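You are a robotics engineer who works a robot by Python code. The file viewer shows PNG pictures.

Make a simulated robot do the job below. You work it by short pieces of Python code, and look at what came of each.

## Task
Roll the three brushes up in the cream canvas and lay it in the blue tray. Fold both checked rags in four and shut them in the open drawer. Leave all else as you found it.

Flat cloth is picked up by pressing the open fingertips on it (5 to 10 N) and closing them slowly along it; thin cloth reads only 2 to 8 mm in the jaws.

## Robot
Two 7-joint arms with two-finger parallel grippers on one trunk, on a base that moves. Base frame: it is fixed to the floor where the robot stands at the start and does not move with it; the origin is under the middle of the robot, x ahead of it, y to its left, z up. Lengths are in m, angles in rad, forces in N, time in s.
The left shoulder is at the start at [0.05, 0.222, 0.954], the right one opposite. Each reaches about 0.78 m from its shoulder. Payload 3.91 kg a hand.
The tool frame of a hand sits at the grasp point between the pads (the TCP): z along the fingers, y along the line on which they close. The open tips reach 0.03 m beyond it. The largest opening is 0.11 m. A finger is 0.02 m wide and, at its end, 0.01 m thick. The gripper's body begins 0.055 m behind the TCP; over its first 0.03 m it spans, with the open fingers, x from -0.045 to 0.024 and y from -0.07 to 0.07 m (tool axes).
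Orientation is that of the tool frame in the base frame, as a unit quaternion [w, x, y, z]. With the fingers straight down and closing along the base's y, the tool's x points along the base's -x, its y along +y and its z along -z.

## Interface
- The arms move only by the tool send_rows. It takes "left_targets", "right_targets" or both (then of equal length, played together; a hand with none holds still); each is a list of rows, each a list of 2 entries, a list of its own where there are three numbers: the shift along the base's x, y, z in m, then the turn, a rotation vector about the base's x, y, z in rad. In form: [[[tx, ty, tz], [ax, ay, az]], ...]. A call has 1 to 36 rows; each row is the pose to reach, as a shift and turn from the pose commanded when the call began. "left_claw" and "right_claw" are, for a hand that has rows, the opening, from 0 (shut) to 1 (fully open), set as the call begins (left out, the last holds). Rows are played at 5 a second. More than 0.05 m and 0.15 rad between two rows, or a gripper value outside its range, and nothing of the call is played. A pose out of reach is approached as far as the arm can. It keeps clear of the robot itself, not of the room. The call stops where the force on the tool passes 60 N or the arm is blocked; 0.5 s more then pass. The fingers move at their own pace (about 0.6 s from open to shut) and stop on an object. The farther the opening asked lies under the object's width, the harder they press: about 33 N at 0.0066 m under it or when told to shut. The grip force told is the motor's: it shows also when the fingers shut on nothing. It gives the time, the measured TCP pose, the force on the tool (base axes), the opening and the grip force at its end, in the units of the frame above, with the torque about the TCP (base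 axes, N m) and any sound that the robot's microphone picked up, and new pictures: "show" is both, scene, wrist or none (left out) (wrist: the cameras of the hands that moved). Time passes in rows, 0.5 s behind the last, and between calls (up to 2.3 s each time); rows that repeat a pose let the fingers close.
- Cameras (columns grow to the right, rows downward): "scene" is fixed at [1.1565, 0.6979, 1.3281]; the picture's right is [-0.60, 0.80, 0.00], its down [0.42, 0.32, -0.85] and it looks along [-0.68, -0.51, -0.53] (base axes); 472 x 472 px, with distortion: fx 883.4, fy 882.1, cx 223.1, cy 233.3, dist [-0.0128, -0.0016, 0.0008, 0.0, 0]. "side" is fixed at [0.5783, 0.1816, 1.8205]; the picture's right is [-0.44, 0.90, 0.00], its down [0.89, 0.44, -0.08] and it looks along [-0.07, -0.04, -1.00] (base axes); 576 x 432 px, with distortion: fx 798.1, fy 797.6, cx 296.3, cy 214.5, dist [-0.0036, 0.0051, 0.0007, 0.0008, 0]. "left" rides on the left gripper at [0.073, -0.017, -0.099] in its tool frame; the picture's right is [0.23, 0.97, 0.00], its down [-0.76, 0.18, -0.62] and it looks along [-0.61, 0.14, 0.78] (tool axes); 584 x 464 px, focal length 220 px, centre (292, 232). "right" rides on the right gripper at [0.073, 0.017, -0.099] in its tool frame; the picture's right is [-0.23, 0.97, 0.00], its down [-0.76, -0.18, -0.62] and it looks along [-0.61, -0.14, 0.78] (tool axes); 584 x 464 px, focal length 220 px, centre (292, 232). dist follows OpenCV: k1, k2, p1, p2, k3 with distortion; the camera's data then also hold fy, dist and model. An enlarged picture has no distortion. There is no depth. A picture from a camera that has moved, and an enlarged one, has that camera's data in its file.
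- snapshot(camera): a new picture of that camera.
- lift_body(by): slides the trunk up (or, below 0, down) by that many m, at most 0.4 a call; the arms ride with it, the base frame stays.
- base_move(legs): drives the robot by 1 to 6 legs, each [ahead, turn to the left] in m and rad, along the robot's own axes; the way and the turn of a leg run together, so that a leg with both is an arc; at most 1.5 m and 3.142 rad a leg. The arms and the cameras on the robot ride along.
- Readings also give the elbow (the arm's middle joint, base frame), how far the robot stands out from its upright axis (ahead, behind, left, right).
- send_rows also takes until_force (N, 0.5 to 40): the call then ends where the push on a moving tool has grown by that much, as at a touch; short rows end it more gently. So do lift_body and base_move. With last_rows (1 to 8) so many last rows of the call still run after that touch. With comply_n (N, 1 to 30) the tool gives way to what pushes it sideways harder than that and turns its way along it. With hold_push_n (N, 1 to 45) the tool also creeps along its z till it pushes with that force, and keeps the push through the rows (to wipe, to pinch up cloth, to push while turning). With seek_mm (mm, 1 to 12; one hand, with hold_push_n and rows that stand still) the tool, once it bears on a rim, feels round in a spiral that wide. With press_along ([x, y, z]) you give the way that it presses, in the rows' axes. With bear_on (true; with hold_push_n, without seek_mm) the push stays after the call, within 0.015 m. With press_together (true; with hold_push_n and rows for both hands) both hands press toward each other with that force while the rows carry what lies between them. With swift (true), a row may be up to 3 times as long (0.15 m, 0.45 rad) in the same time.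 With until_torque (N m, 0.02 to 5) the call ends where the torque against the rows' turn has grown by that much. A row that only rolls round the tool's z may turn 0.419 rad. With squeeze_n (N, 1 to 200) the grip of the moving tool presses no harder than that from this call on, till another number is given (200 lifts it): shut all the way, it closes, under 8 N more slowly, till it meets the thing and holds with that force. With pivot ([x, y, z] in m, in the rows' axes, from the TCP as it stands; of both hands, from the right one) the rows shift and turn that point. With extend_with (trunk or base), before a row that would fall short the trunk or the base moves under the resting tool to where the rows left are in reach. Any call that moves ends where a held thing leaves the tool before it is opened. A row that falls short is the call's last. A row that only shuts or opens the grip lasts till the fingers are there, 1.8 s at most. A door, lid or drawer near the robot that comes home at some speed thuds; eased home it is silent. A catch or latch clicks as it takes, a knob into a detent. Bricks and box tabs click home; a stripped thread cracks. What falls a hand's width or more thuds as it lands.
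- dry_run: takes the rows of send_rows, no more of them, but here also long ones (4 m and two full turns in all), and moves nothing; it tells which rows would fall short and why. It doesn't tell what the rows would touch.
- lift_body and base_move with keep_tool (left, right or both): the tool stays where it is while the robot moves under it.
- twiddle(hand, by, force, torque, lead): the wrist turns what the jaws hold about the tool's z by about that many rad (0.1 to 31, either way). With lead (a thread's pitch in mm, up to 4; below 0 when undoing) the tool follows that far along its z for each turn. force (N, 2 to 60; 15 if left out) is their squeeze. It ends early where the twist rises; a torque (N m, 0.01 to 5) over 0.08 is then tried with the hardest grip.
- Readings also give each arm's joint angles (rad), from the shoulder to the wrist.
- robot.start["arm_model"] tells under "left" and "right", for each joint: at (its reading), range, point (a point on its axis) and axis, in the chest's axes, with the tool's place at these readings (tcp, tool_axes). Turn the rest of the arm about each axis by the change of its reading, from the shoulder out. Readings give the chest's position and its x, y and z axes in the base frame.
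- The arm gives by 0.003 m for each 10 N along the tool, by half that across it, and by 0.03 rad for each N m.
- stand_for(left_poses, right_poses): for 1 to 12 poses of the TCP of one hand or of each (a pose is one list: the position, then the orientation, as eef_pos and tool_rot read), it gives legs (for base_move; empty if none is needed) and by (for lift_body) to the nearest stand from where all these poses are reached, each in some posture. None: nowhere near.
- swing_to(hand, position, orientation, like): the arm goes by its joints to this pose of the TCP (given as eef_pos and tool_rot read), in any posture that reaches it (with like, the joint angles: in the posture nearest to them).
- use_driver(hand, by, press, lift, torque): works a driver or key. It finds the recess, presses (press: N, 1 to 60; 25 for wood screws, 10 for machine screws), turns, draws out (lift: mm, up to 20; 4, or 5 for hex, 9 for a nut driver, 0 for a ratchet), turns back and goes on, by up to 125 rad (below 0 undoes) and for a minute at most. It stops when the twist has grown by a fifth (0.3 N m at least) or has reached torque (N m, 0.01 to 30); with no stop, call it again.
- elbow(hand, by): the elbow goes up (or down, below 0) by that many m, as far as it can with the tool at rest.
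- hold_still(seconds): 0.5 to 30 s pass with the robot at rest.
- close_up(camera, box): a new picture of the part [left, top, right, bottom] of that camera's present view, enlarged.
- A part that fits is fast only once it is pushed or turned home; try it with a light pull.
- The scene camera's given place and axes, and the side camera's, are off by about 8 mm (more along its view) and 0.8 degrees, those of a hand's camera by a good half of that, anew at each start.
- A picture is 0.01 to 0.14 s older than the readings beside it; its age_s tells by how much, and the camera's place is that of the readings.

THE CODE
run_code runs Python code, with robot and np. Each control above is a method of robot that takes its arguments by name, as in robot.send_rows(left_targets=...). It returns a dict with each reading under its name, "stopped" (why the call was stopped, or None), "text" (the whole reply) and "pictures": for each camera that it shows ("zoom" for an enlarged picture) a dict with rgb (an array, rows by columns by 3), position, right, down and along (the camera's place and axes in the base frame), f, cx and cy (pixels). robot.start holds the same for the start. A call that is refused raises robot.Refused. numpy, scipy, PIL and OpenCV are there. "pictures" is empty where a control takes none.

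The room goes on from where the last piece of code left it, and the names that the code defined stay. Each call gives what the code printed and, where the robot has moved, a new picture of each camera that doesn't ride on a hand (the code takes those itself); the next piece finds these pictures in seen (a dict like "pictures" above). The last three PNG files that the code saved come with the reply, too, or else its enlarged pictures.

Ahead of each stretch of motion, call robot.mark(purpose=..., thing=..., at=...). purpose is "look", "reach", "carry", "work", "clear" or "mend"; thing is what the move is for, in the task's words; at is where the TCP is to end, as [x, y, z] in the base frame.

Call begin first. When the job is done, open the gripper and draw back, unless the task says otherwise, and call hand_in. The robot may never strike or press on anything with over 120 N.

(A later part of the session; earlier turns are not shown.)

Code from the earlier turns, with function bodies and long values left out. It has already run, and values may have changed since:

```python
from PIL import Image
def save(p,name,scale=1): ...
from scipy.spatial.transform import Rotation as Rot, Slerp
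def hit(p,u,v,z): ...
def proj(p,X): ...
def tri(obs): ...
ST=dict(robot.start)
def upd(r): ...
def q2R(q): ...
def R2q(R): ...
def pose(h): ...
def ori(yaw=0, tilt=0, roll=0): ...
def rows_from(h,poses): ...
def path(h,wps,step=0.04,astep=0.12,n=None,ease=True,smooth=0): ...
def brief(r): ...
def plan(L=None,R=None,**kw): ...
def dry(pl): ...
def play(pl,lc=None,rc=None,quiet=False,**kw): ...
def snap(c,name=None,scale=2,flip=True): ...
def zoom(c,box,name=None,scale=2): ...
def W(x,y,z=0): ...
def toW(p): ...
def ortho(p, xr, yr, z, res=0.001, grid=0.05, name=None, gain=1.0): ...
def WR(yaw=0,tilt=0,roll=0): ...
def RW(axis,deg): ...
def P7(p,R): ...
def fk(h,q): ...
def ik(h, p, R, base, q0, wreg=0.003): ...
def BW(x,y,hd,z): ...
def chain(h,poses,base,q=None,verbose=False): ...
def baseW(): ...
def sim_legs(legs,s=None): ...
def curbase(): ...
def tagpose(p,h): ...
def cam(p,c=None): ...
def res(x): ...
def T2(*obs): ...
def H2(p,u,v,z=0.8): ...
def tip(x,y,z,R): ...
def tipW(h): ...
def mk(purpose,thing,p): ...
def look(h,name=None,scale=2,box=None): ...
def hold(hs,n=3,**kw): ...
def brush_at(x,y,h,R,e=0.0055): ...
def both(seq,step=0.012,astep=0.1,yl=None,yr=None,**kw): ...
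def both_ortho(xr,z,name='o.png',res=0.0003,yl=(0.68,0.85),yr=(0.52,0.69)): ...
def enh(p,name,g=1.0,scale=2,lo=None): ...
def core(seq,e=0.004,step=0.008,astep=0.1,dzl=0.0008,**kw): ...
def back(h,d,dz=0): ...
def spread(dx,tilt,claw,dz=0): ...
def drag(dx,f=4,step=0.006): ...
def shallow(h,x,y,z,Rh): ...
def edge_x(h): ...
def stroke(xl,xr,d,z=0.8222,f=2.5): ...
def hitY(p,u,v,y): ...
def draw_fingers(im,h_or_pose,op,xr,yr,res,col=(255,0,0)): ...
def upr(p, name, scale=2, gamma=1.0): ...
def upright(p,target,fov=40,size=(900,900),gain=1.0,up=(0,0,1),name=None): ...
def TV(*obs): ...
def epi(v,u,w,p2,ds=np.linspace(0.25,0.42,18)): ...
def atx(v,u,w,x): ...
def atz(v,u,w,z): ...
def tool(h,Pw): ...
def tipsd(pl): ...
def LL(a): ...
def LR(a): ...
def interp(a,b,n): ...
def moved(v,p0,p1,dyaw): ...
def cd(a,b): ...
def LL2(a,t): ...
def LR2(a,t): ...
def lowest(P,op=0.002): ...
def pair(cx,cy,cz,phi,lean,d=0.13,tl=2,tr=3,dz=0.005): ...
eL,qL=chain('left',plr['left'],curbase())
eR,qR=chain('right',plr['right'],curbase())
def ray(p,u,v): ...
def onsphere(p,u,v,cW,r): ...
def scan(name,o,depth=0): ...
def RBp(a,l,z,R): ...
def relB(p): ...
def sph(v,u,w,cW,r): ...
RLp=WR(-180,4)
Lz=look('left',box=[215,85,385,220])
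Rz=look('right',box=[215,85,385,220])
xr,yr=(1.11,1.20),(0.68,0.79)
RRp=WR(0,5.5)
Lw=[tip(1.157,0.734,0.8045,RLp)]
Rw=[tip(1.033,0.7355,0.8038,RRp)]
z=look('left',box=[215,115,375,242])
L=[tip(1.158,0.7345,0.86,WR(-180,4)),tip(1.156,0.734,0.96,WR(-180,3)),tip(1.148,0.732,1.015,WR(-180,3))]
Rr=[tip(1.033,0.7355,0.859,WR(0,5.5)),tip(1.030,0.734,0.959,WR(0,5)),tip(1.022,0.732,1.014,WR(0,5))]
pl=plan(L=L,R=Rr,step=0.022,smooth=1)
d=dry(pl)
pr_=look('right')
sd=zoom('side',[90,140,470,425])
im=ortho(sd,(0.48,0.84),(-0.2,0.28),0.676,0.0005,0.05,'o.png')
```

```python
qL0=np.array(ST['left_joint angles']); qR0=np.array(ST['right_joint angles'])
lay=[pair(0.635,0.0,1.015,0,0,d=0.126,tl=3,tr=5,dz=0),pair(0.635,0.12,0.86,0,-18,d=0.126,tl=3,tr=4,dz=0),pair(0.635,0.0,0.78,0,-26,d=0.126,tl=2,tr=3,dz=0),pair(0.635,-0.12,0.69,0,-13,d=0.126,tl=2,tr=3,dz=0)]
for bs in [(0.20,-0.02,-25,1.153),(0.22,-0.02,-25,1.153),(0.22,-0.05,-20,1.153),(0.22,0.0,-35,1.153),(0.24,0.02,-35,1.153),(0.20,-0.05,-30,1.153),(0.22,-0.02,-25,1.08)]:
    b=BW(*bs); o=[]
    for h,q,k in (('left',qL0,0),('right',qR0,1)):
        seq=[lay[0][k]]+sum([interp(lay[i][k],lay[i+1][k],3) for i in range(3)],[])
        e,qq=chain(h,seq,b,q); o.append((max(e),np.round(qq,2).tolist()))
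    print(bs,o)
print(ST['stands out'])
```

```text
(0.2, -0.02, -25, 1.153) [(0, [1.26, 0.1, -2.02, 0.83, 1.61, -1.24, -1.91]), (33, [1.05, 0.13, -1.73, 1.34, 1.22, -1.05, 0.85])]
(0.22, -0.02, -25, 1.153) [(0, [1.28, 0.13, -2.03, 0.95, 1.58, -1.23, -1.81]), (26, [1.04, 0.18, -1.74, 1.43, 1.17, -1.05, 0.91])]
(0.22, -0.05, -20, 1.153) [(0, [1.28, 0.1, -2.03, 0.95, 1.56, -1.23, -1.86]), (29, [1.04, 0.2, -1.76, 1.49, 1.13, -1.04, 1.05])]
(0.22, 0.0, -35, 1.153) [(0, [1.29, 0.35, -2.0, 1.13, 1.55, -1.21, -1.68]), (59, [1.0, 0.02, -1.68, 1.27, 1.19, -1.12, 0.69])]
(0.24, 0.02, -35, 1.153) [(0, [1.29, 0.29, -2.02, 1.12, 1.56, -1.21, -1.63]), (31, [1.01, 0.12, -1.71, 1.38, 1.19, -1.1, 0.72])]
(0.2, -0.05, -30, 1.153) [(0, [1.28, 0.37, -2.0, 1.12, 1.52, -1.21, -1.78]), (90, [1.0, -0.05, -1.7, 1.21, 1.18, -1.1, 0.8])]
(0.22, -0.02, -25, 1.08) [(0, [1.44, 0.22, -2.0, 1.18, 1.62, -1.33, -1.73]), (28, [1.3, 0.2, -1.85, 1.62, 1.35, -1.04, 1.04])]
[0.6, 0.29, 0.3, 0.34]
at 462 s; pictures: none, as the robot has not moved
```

```python
for bs in [(0.22,-0.02,-25,1.153),(0.22,-0.06,-10,1.153),(0.24,-0.06,-10,1.153),(0.24,0.0,-20,1.153)]:
    b=BW(*bs); print(bs)
    x,y,hd=bs[0],bs[1],np.radians(bs[2])
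    for h,q,k in (('left',qL0,0),('right',qR0,1)):
        # hands ride along with the base first
        a=relB(tipW(h)); Rrel=Rot.from_rotvec([0,0,-baseW()[2]])*pose(h)[1]
        p0=tip(x+a[0]*np.cos(hd)-a[1]*np.sin(hd),y+a[0]*np.sin(hd)+a[1]*np.cos(hd),a[2],Rot.from_rotvec([0,0,hd])*Rrel)
        ll=[p0]+[l[k] for l in lay[1:]]
        seq=[p0]+sum([interp(ll[i],ll[i+1],4) for i in range(3)],[])
        e,qq=chain(h,seq,b,q); print('  ',h,e,np.round(qq,2))
```

```text
(0.22, -0.02, -25, 1.153)
   left [0, 0, 0, 0, 0, 0, 0, 0, 0, 0, 0, 0, 0] [ 1.3   0.12 -2.07  0.95  1.63 -1.21 -1.82]
   right [0, 0, 0, 0, 26, 0, 0, 0, 0, 0, 0, 0, 0] [ 1.04  0.18 -1.74  1.43  1.17 -1.05  0.91]
(0.22, -0.06, -10, 1.153)
   left [0, 0, 0, 0, 0, 0, 0, 0, 0, 0, 0, 0, 0] [ 1.23 -0.17 -2.08  0.65  1.63 -1.25 -2.06]
   right [0, 0, 0, 0, 0, 0, 0, 0, 0, 0, 0, 0, 0] [ 1.12  0.35 -1.87  1.64  1.1  -0.95  1.27]
(0.24, -0.06, -10, 1.153)
   left [0, 0, 0, 0, 0, 0, 0, 0, 0, 0, 0, 0, 0] [ 1.26 -0.12 -2.08  0.81  1.6  -1.24 -1.95]
   right [0, 0, 0, 0, 0, 0, 0, 0, 0, 0, 0, 0, 0] [ 1.12  0.37 -1.91  1.71  1.05 -0.94  1.35]
(0.24, 0.0, -20, 1.153)
   left [0, 0, 0, 0, 0, 0, 0, 0, 0, 0, 0, 0, 0] [ 1.26 -0.08 -2.08  0.78  1.65 -1.24 -1.86]
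   right [0, 0, 0, 0, 0, 0, 0, 0, 0, 0, 0, 0, 0] [ 1.12  0.35 -1.87  1.62  1.16 -0.95  1.05]
at 462 s; pictures: none, as the robot has not moved
```

```python
x0,y0,h0=baseW()
t1=np.pi/2-h0; legs=[[-0.495*t1,t1],[-0.286,0],[0.103,-np.radians(109)]]
tr=sim_legs(legs); print(tr[19],tr[39],tr[-1],np.degrees(tr[-1][2]))
for nm,c in (('corner',(0.488,0.257)),('handle',(0.455,0.10)),('handle2',(0.455,0.0))): print(nm,np.hypot(tr[:,0]-c[0],tr[:,1]-c[1]).min())
mk('carry','purple checked rag',W(0.59,-0.12,1.04))
r=upd(robot.base_move(legs=legs)); brief(r)
print(baseW(),np.degrees(baseW()[2]),tipW('left'),tipW('right'),ST['chest position'])
pl_=look('left','l.png'); pr_=look('right'); enh(pr_,'r.png',0.7)
```

```text
[0.1731 0.2235 1.5708] [ 0.1731 -0.0625  1.5708] [ 0.2449 -0.0113 -0.3316] -19.000000000000014
corner 0.3119666870598133
handle 0.23777930105051598
handle2 0.21043366979021708
t=472.5 stopped=None
 left p=[0.7384, -0.0145, 1.0393] F=[-2.5, -0.9, 0.6] op=0.004 gf=28.2
 right p=[0.6096, -0.0014, 1.0416] F=[0.0, -0.6, 0.7] op=0.0032 gf=30.5
(np.float64(0.24349593218330678), np.float64(-0.02888963499565993), np.float64(-0.3101474735072685)) -17.770141258611996 [ 0.7149 -0.1784  1.0094] [ 0.5962 -0.1385  1.0117] [0.2446, 0.0283, 1.154]
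at 473 s; pictures: scene, side, l.png, r.png
```

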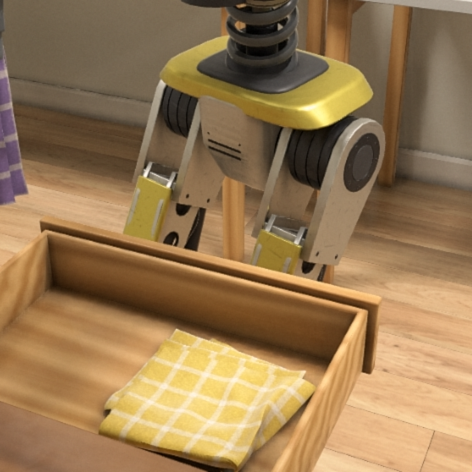

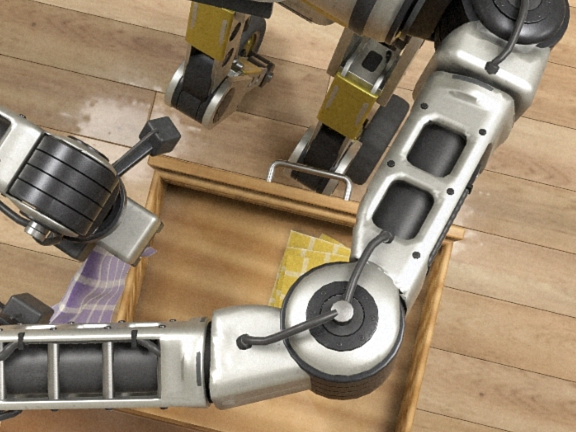

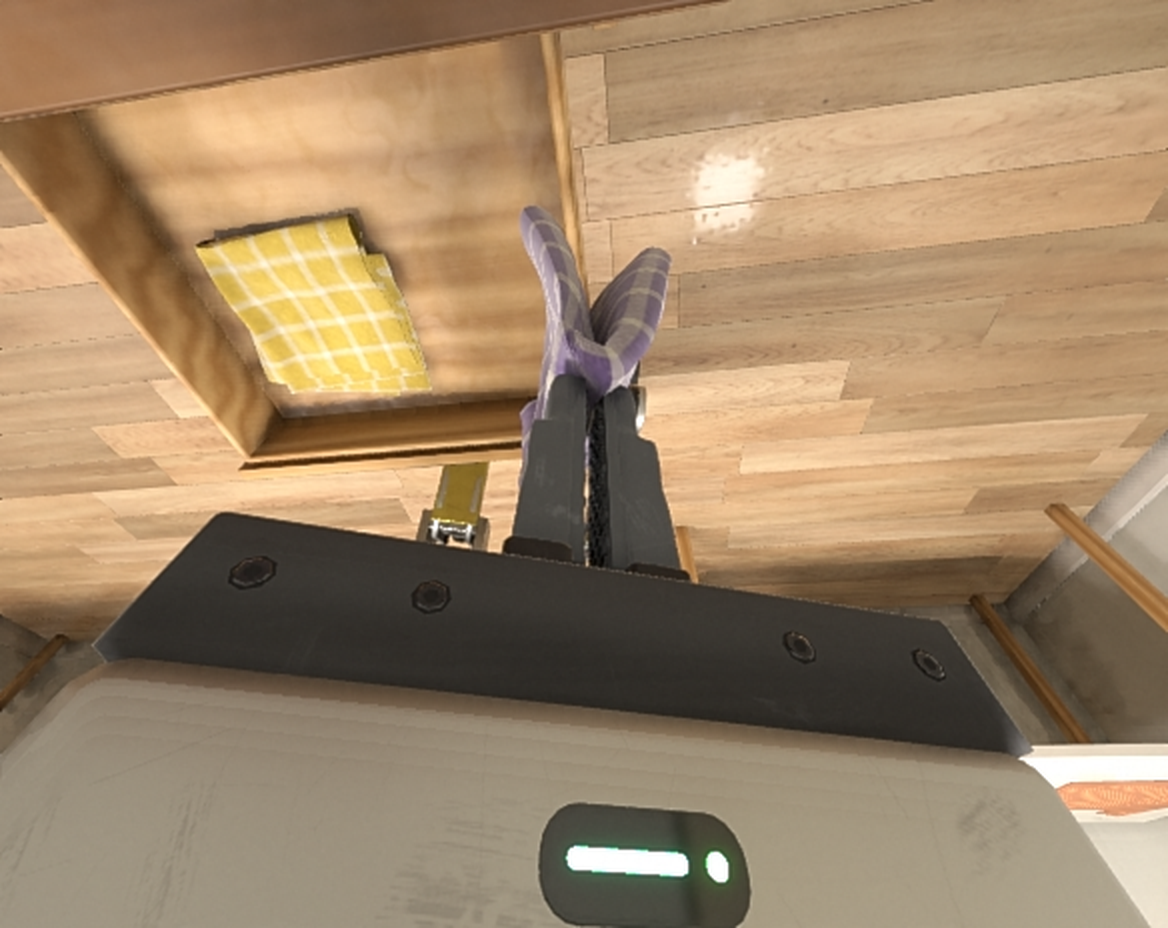

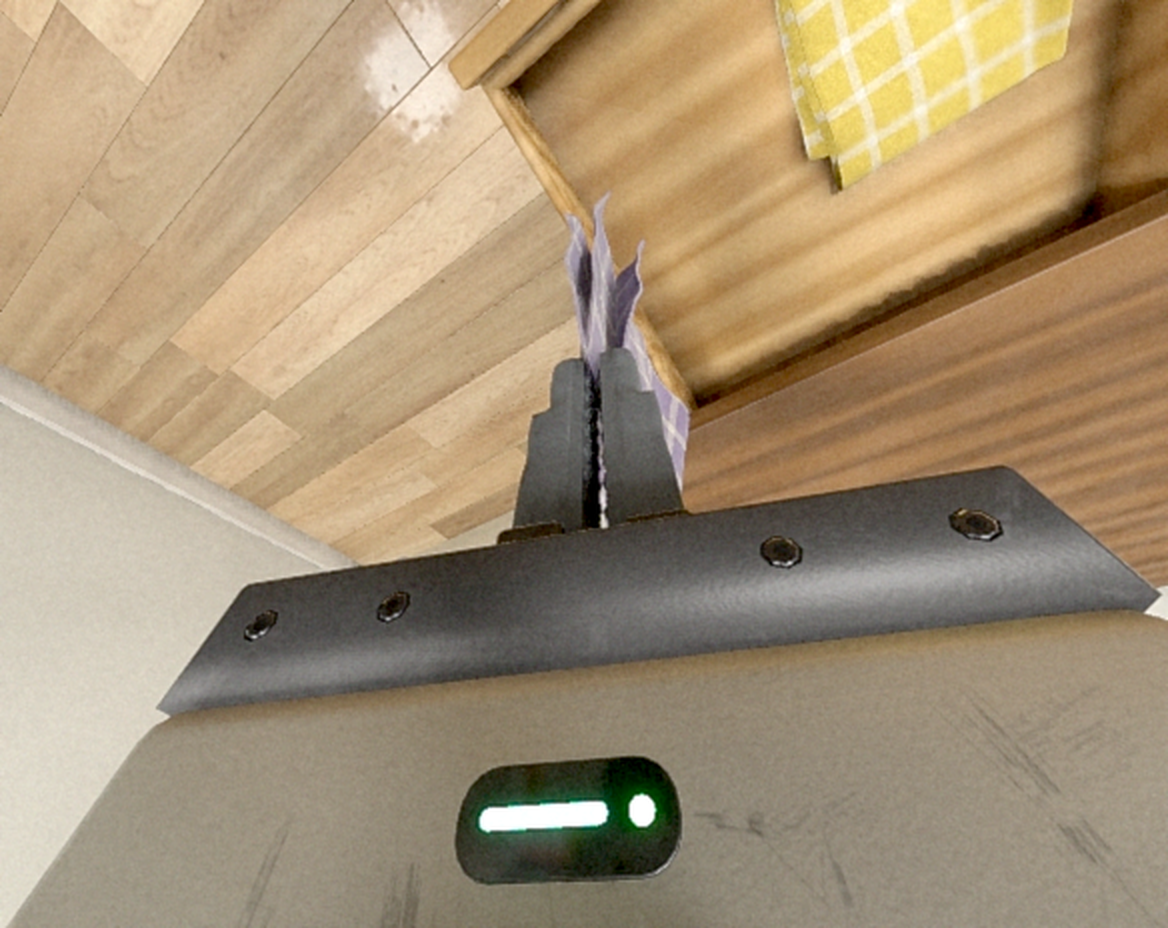

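```python
ortho(cam(pl_),(0.44,0.86),(-0.24,0.30),0.746,0.0007,0.05,'o1.png')
def pp(y,z,ln,x=0.635): return pair(x,y,z,0,ln,d=0.126,tl=3,tr=4,dz=0)
wpA=[pair(0.645,-0.04,0.965,-8,-6,d=0.126,tl=3,tr=5,dz=0),pp(0.08,0.89,-12),pp(0.13,0.848,-14)]
wpB=[pp(0.11,0.829,-17),pp(0.055,0.810,-23),pp(-0.01,0.780,-28),pp(-0.05,0.750,-27)]
wpC=[pp(-0.082,0.722,-22),pp(-0.118,0.691,-13)]
wp=wpA+wpB+wpC
pl=plan(L=[a for a,b in wp],R=[b for a,b in wp],step=0.03,smooth=0.5)
print(len(pl['left']),dry(pl)['text'][:500]); print(tipsd(pl)[::3])
print(chain('left',pl['left'][::4]+[pl['left'][-1]],curbase(),verbose=True)[0])
print(chain('right',pl['right'][::4]+[pl['right'][-1]],curbase(),verbose=True)[0])
```

```text
DRY every row is in reach
23 every row is in reach
[0.126, 0.129, 0.129, 0.128, 0.127, 0.126, 0.126, 0.126]
[ 1.86  0.15 -1.79  1.22  1.95 -1.55 -2.13] 0 elbow [0.6402 0.1063 1.2352]
[ 1.89  0.47 -1.91  1.62  1.87 -1.49 -1.89] 0 elbow [0.6458 0.2008 1.234 ]
[ 1.86  0.72 -2.05  1.84  1.72 -1.44 -1.81] 0 elbow [0.6333 0.2742 1.2124]
[ 1.76  0.8  -2.18  1.86  1.55 -1.36 -1.8 ] 0 elbow [0.629  0.2953 1.183 ]
[ 1.57  0.32 -2.14  1.47  1.63 -1.46 -1.69] 0 elbow [0.6579 0.1554 1.1416]
[ 1.35  0.01 -2.1   0.99  1.63 -1.39 -1.79] 0 elbow [0.6301 0.0675 1.0781]
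[ 1.27 -0.02 -2.07  0.9   1.62 -1.24 -1.85] 0 elbow [0.621  0.061  1.0579]
[0, 0, 0, 0, 0, 0, 0]
[ 1.65  0.24 -1.41  1.86  1.61 -1.71  1.63] 0 elbow [ 0.4879 -0.3914  1.1804]
[ 1.55  0.01 -1.48  1.8   1.48 -1.55  1.61] 0 elbow [ 0.5135 -0.3278  1.1499]
[ 1.42 -0.22 -1.59  1.59  1.36 -1.38  1.53] 0 elbow [ 0.5195 -0.2585  1.1098]
[ 1.26 -0.25 -1.71  1.49  1.23 -1.18  1.49] 0 elbow [ 0.5091 -0.2466  1.0647]
[ 1.17  0.16 -1.75  1.75  1.18 -0.95  1.34] 0 elbow [ 0.4748 -0.365   1.0358]
[ 1.13  0.34 -1.85  1.71  1.15 -0.87  1.18] 0 elbow [ 0.4443 -0.41    1.0263]
[ 1.13  0.32 -1.91  1.66  1.09 -0.94  1.2 ] 0 elbow [ 0.4466 -0.4057  1.0252]
[0, 0, 0, 0, 0, 0, 0]
at 474 s; pictures: scene, side, o1.png
```

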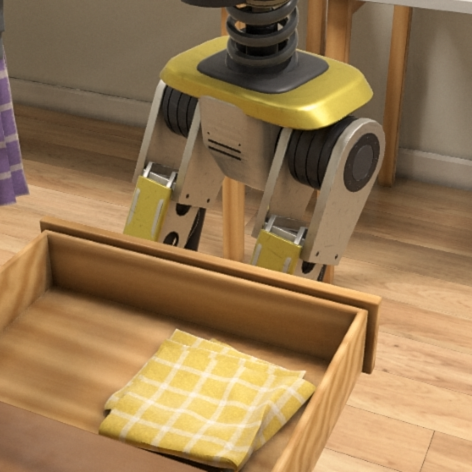

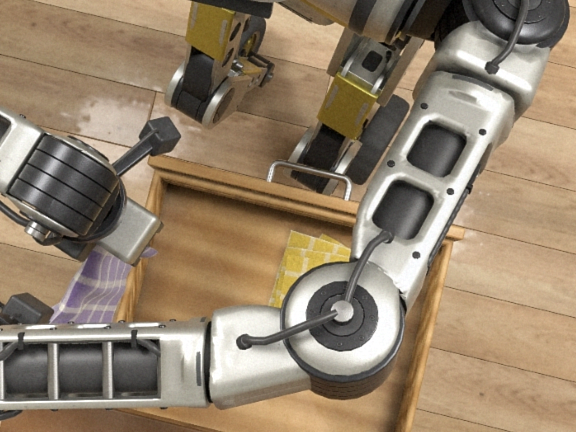

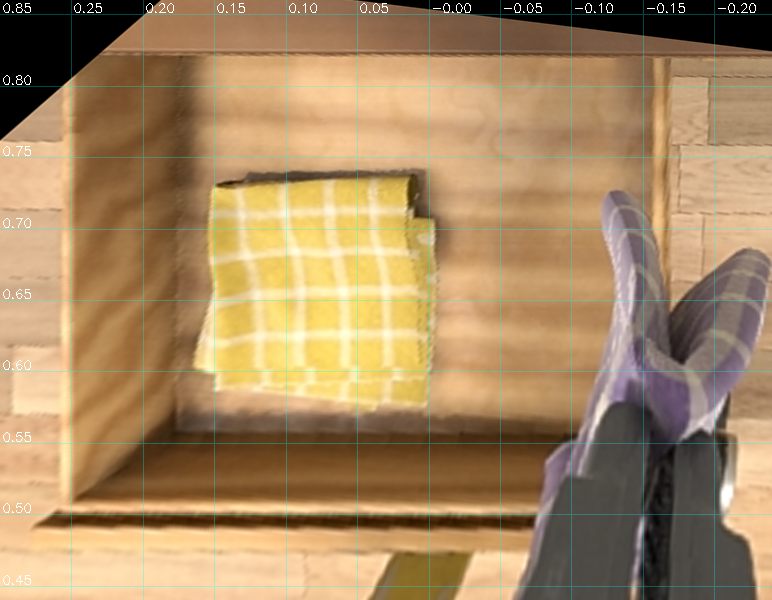

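```python
wp=wpA+wpB
pl=plan(L=[a for a,b in wp],R=[b for a,b in wp],step=0.025,smooth=0.5)
d=dry(pl); assert 'every row' in d['text']
mk('carry','purple checked rag',wpC[-1][1][0])
r=play(pl)
pl_=look('left','l.png'); pr_=look('right'); enh(pr_,'r.png',0.7)
zsc=zoom('scene',[0,200,272,472]); save(zsc,'zs.png',2)
print(tipW('left'),tipW('right'))
```

```text
DRY every row is in reach
t=479.0 stopped=None
 left p=[0.6957, 0.0934, 0.777] F=[-3.1, 0.2, -0.3] op=0.004 gf=27.7
 right p=[0.5697, 0.0648, 0.7769] F=[-0.3, -0.4, 1.7] op=0.0032 gf=30.3
[ 0.6974 -0.0507  0.7503] [ 0.5718 -0.0506  0.7502]
at 479 s; pictures: scene, side, l.png, r.png, zs.png
```

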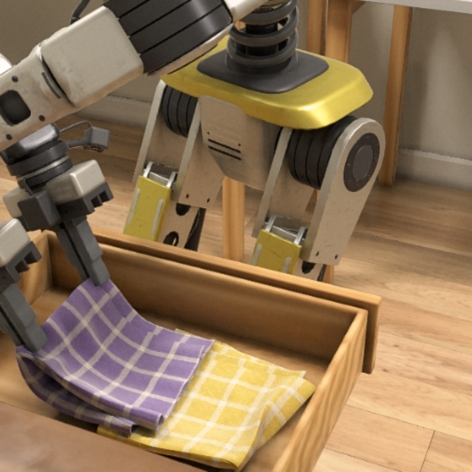

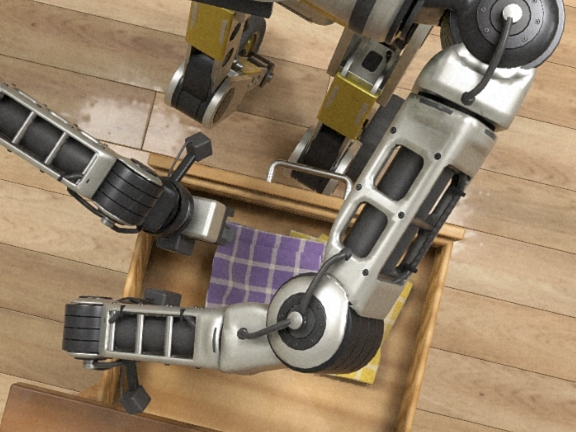

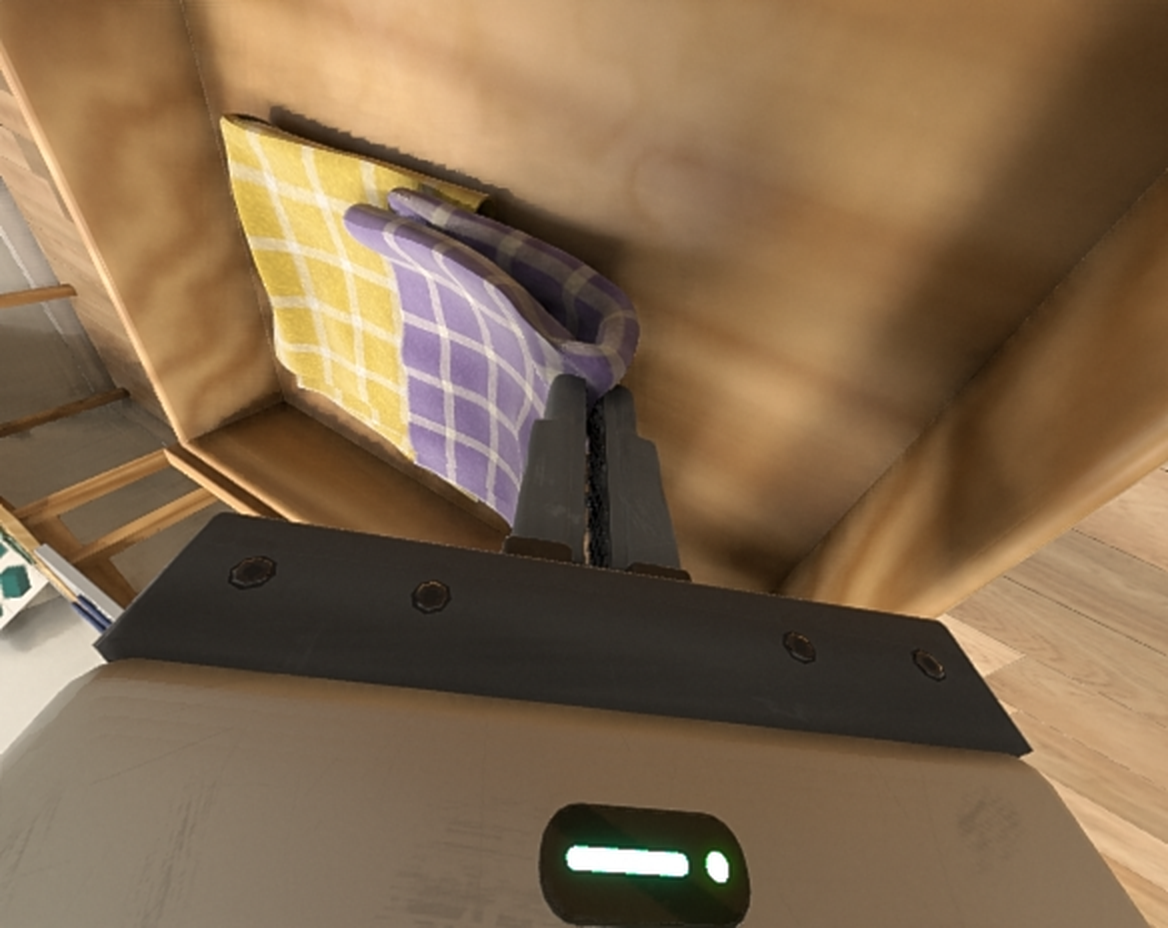

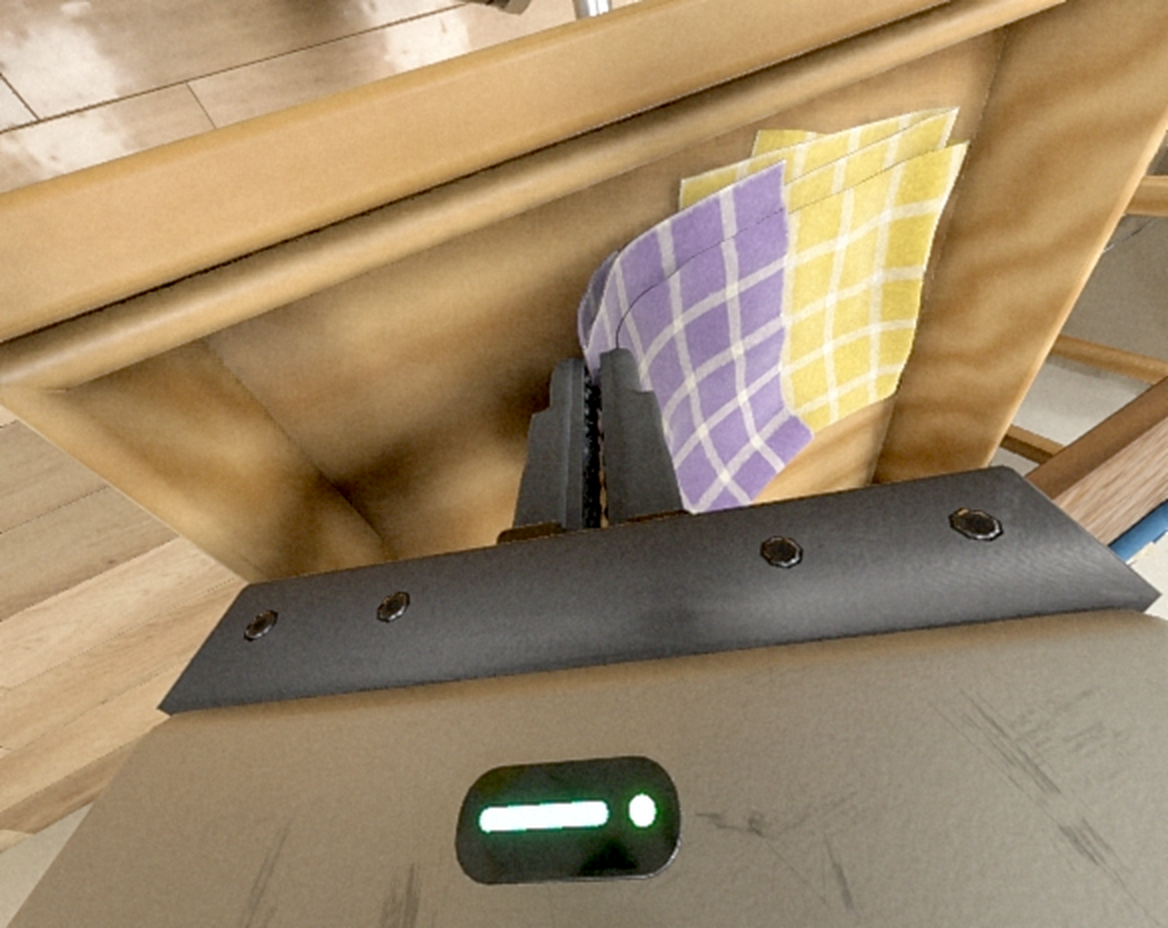

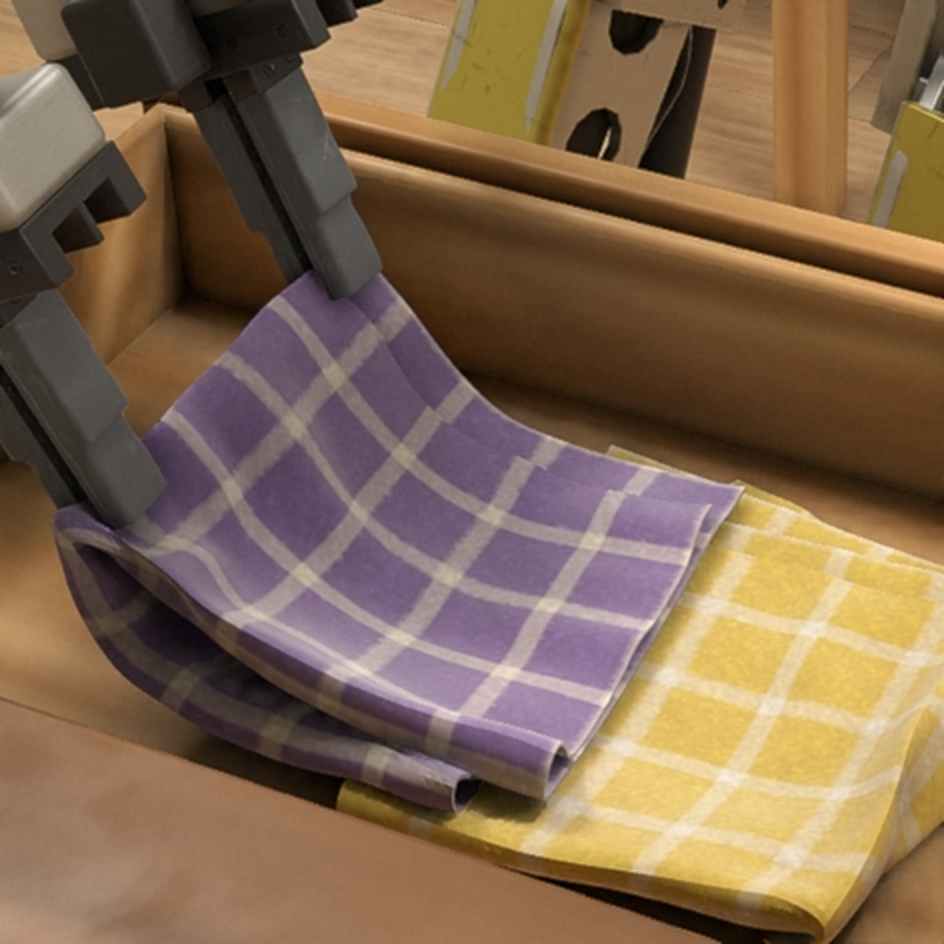

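```python
wpC=[pp(-0.085,0.722,-21),pp(-0.117,0.691,-11)]
pl=plan(L=[a for a,b in wpC],R=[b for a,b in wpC],step=0.016,smooth=0.6)
d=dry(pl); assert 'every row' in d['text']
print([float(lowest(p)[0]) for p in pl['right']])
r=play(pl)
pl_=look('left','l.png'); pr_=look('right'); enh(pr_,'r.png',0.7)
zsc=zoom('scene',[0,220,252,472]); save(zsc,'zs.png',2)
print(tipW('left'),tipW('right'))
```

```text
DRY every row is in reach
[0.79, 0.784, 0.778, 0.772, 0.767, 0.762, 0.759]
t=481.0 stopped=None
 left p=[0.7098, 0.0371, 0.7213] F=[-1.7, -1.5, 4.2] op=0.0041 gf=29.4
 right p=[0.5832, 0.0084, 0.722] F=[-0.5, 0.2, 4.7] op=0.0038 gf=32.2
[ 0.6985 -0.1166  0.6919] [ 0.5727 -0.116   0.6927]
at 481 s; pictures: scene, side, l.png, r.png, zs.png
```

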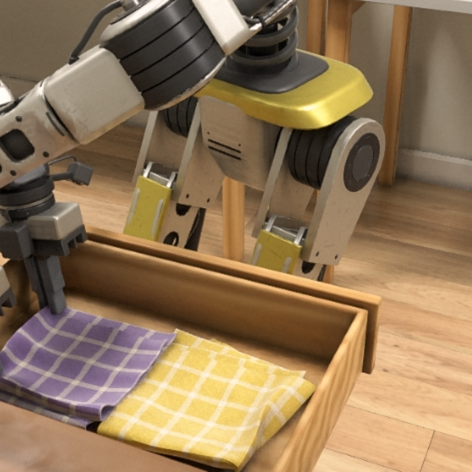

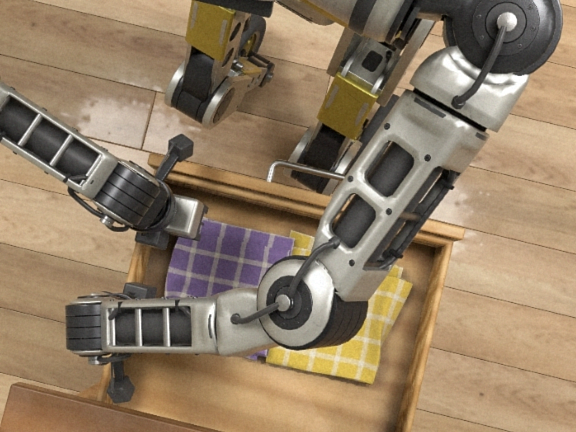

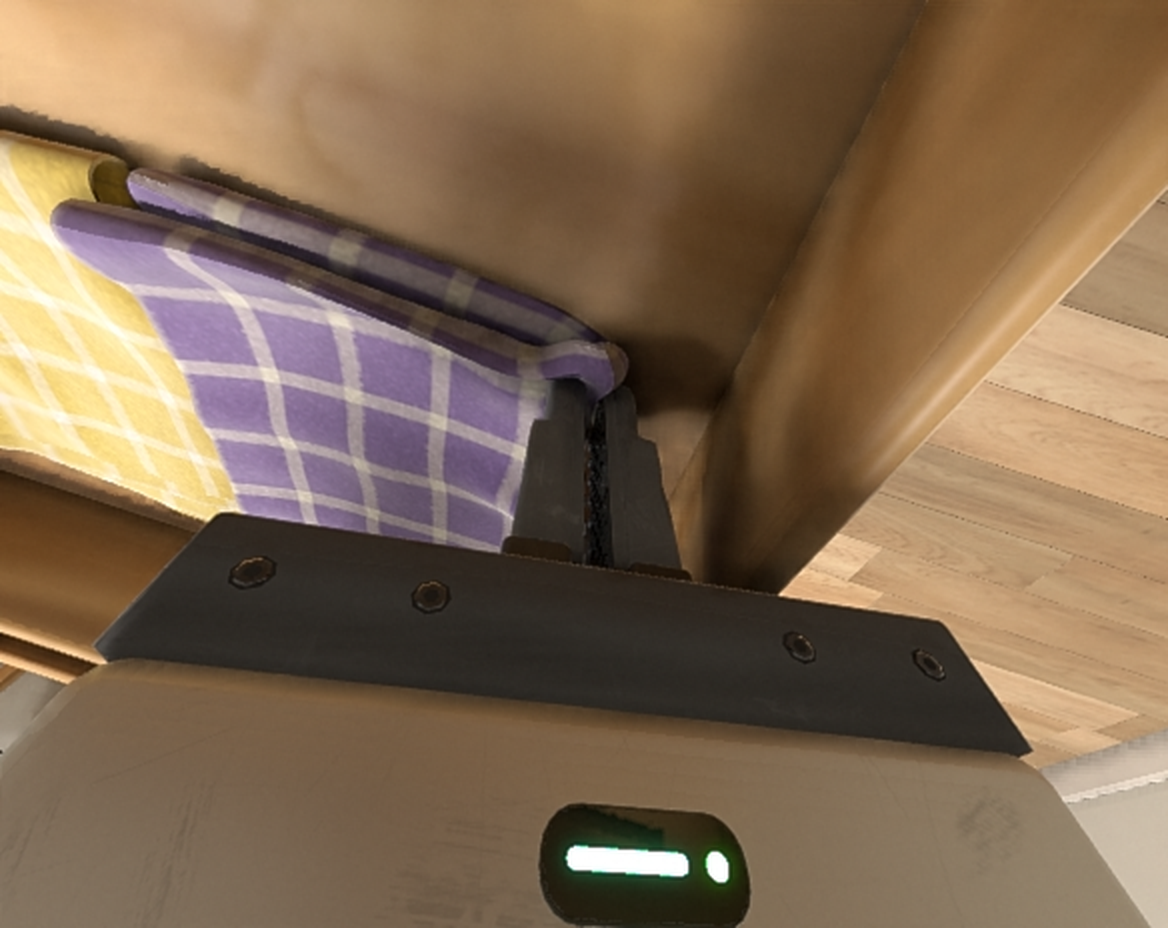

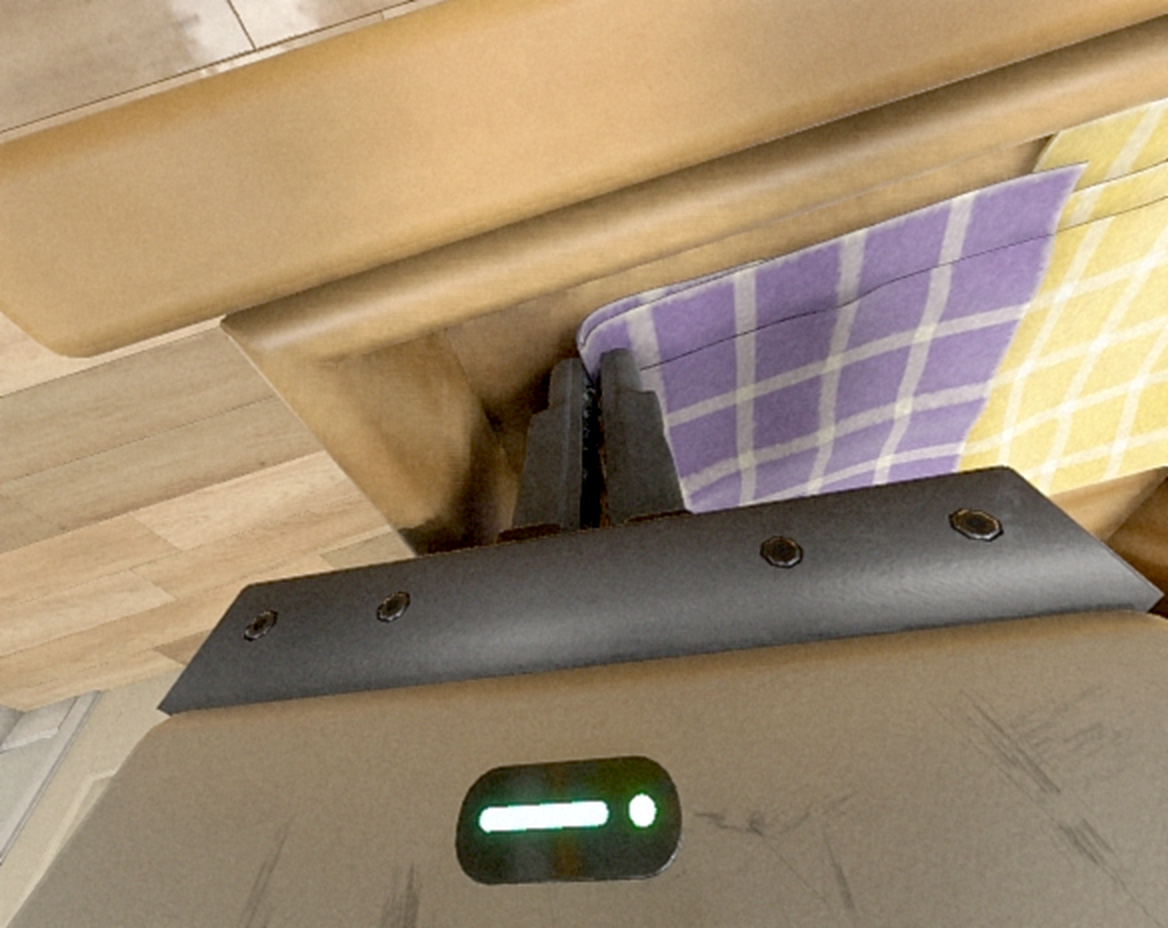

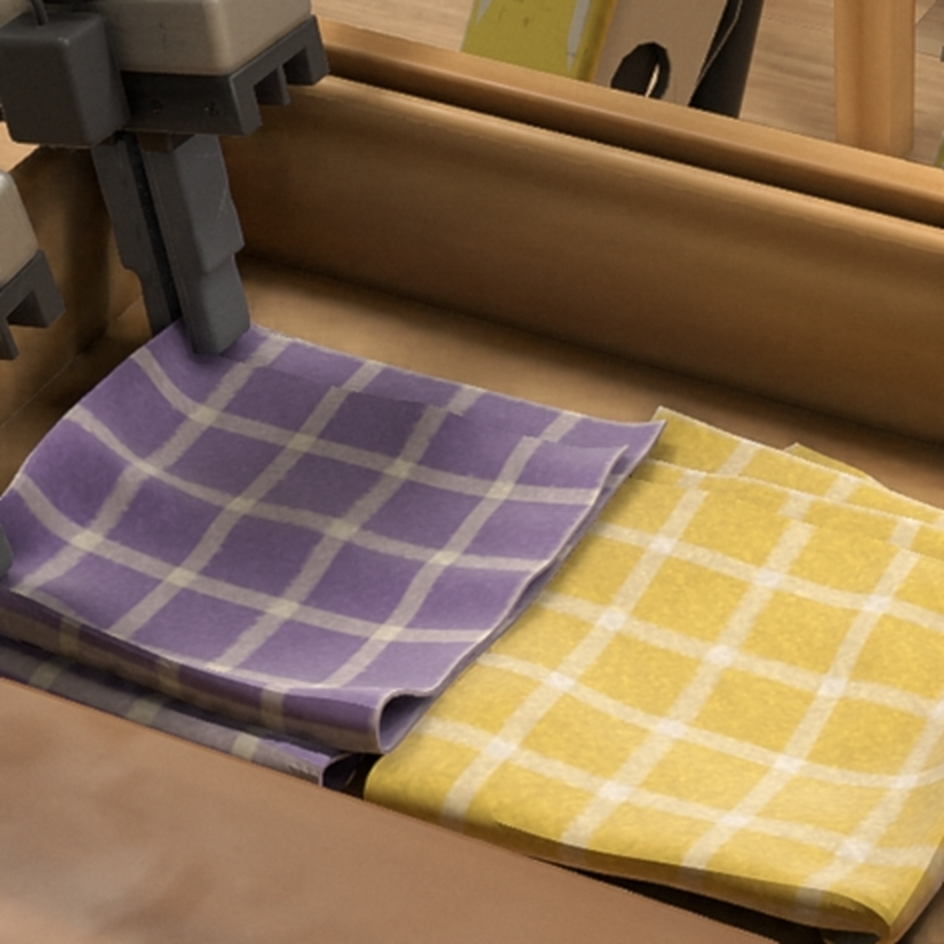

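```python
wp=[pp(-0.122,0.722,-11),pair(0.635,-0.126,0.78,0,-11,d=0.135,tl=3,tr=4,dz=0),pair(0.63,-0.105,0.86,0,-6,d=0.17,tl=3,tr=4,dz=0)]
pl=plan(L=[a for a,b in wp],R=[b for a,b in wp],step=0.028,smooth=0.7)
for h in pl: pl[h]=[pose(h)]*2+pl[h]
d=dry(pl); assert 'every row' in d['text']
mk('clear','purple checked rag',wp[-1][1][0])
r=play(pl,lc=0.15,rc=0.15,squeeze_n=200)
pl_=look('left','l.png'); pr_=look('right'); enh(pr_,'r.png',0.7)
zsc=zoom('scene',[0,150,330,472]); save(zsc,'zs.png',2)
print(tipW('left'),tipW('right'))
```

```text
DRY every row is in reach
t=484.0 stopped=None
 left p=[0.7223, 0.0545, 0.889] F=[-1.9, -0.7, -0.5] op=0.016 gf=0.2
 right p=[0.5528, 0.0152, 0.8882] F=[0.6, 0.2, 1.4] op=0.0166 gf=0.1
[ 0.7148 -0.1049  0.8592] [ 0.5443 -0.1056  0.8584]
at 484 s; pictures: scene, side, l.png, r.png, zs.png
```

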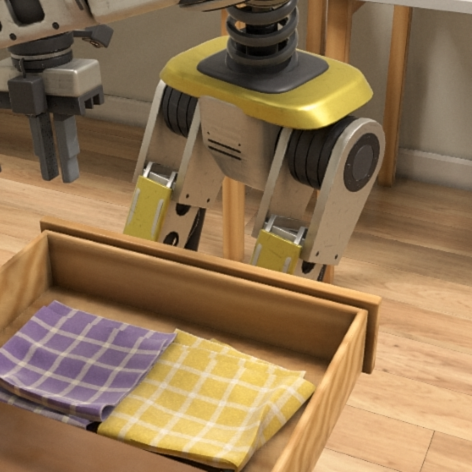

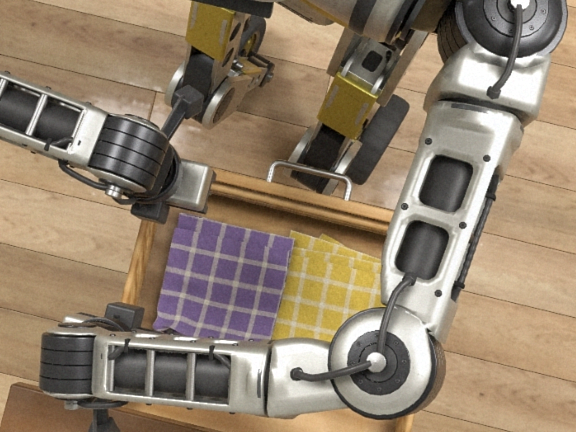

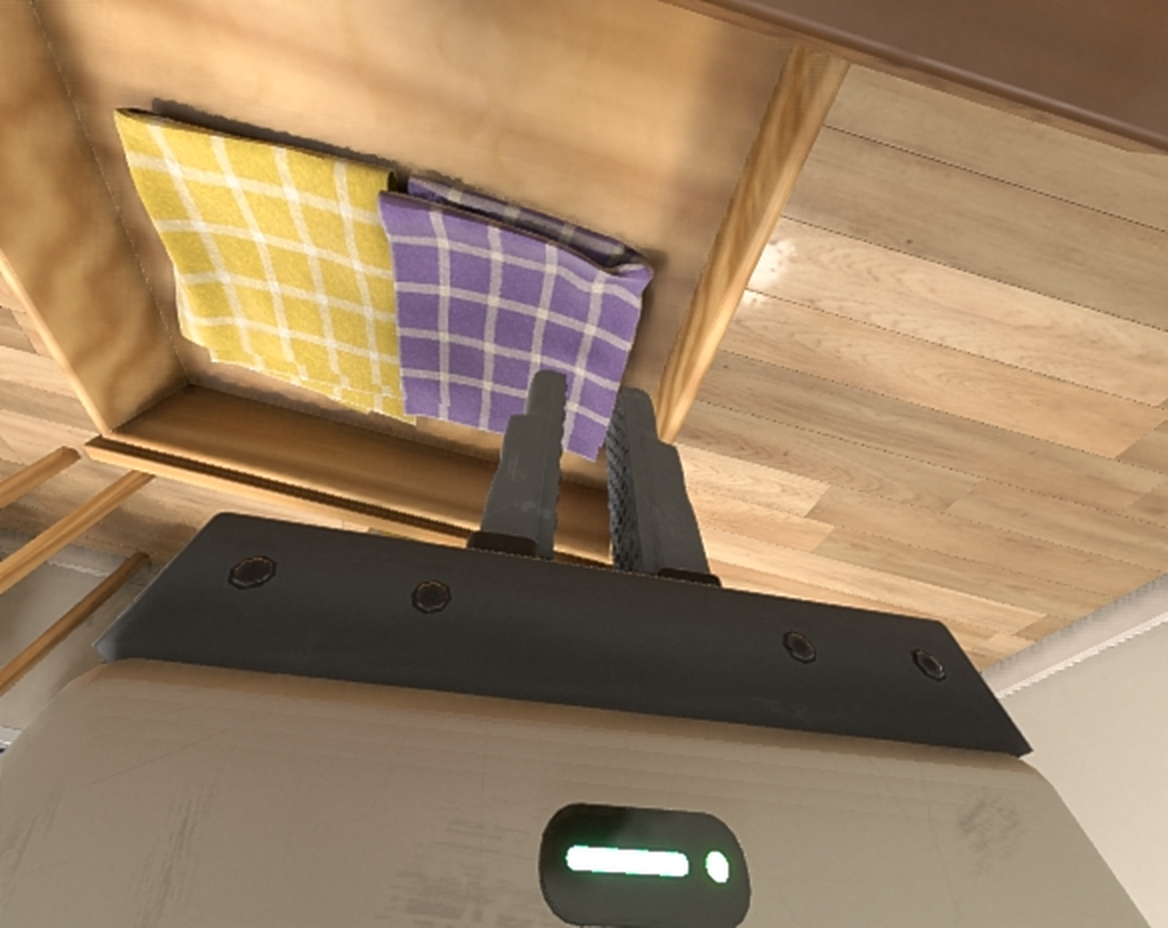

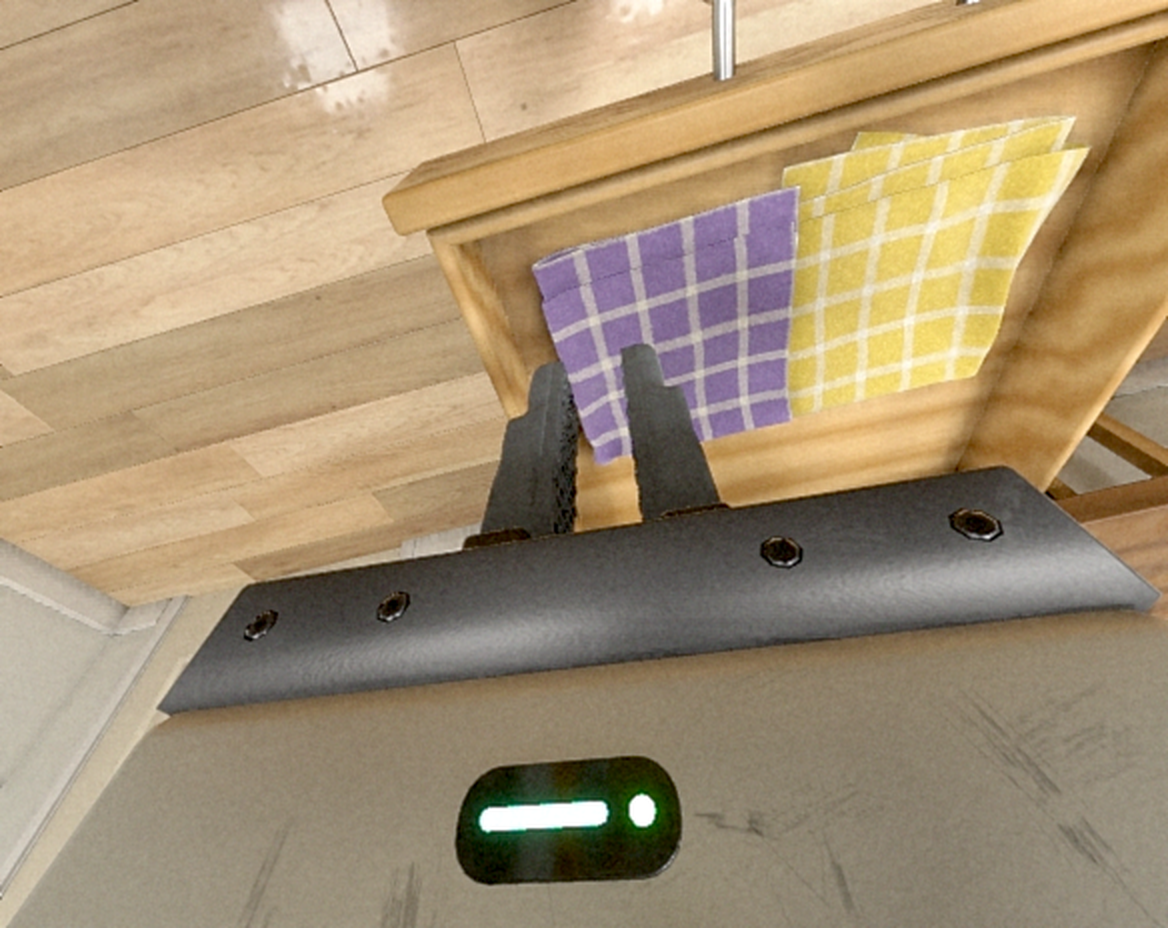

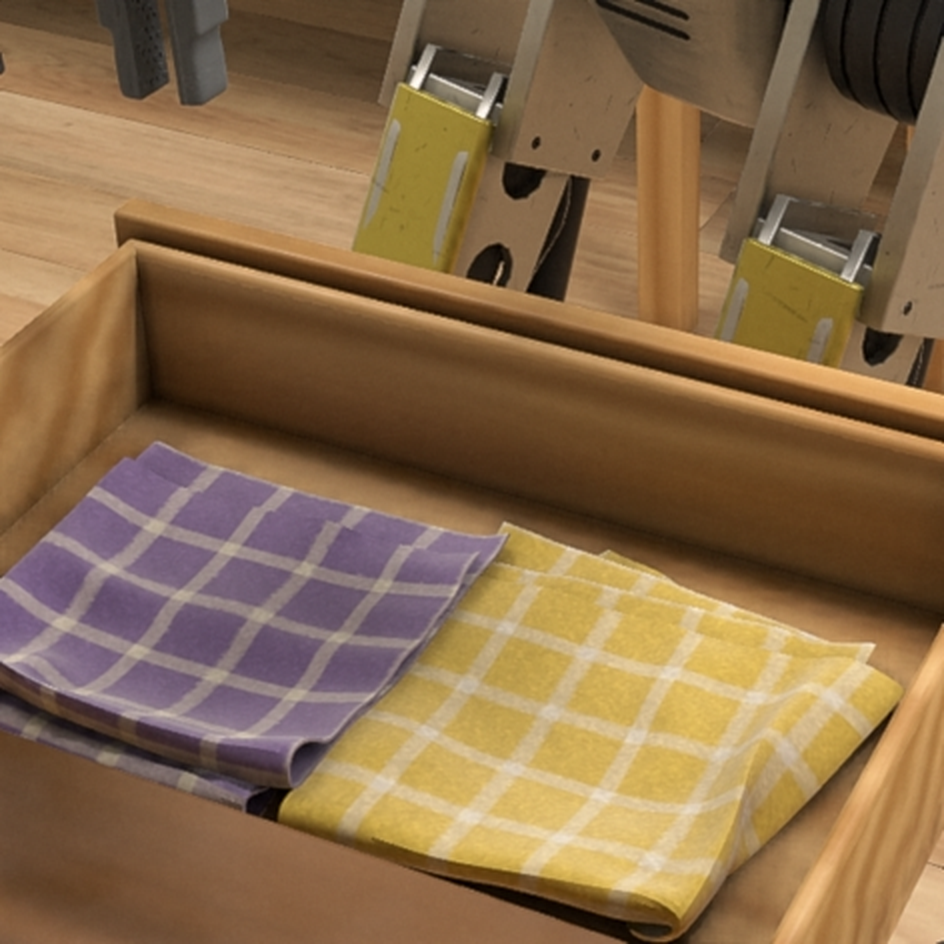

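```python
c=cam(pr_); d=ray(c,724/2,76/2); o=toW(c['position']); dW=toW(np.array(c['position'])+d)-o
print('post foot',o+dW*(0.489-o[0])/dW[0])
sd=zoom('side',[250,140,380,230]); save(sd,'zs.png',2)
ortho(sd,(0.42,0.54),(-0.04,0.14),0.715,0.0002,0.01,'o.png')
Lw=[tip(0.66,0.0,0.875,WR(-180,2)),tip(0.47,0.047,0.83,WR(-180,0)),tip(0.432,0.047,0.775,WR(-180,0)),tip(0.434,0.047,0.70,WR(-180,-2))]
Rw=[tip(0.53,-0.20,0.88,WR(-5,5)),tip(0.50,-0.33,0.92,WR(-15,8))]
pl=plan(L=Lw,R=Rw,step=0.035,smooth=0.8)
print(len(pl['left']),dry(pl)['text'][:600]); print(tipsd(pl))
push=[tip(0.60,0.047,0.70,WR(-180,-15)),tip(0.79,0.047,0.70,WR(-180,-25))]
print(chain('left',pl['left'][::3]+[pl['left'][-1]]+push,curbase(),verbose=True)[0])
```

```text
post foot [ 0.489 -0.015  0.723]
DRY left hand would fall short: row 10, 11, 12, 14, 15 (row 10: joint 4 at its end (1 is at the shoulder); short by 0.03 m and 0.0 rad; the last pose is in reach with the trunk moved by -0.05 m; with extend_with the robot looks for a place from which the rows are in reach)
15 left hand would fall short: row 10, 11, 12, 14, 15 (row 10: joint 4 at its end (1 is at the shoulder); short by 0.03 m and 0.0 rad; the last pose is in reach with the trunk moved by -0.05 m; with extend_with the robot looks for a place from which the rows are in reach)
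[0.166, 0.167, 0.181, 0.2, 0.213, 0.225, 0.242, 0.263, 0.288, 0.315, 0.342, 0.369, 0.397, 0.427, 0.441]
[ 1.63  0.34 -1.9   1.48  1.69 -1.37 -1.72] 0 elbow [0.6581 0.1604 1.1648]
[ 1.69  0.7  -1.93  1.96  1.59 -1.28 -1.6 ] 0 elbow [0.6412 0.2667 1.1756]
[ 1.65  0.79 -1.99  2.32  1.38 -1.27 -1.29] 0 elbow [0.6325 0.2906 1.1629]
[ 1.53  0.64 -2.09  2.45  1.2  -1.28 -0.97] 36 elbow [0.6463 0.2509 1.1334]
[ 1.21  0.56 -2.25  2.45  0.67 -1.34 -0.71] 3 elbow [0.632  0.2351 1.0506]
[ 1.11  0.53 -2.31  2.31  0.54 -1.28 -0.71] 0 elbow [0.6219 0.2313 1.0254]
[ 1.34  0.65 -2.31  2.1   0.61 -1.11 -0.96] 0 elbow [0.6362 0.2588 1.0852]
[ 1.43  0.6  -2.28  1.58  0.78 -0.81 -1.3 ] 0 elbow [0.645  0.2427 1.1052]
[0, 0, 0, 36, 3, 0, 0, 0]
at 484 s; pictures: scene, side, zs.png, o.png
```

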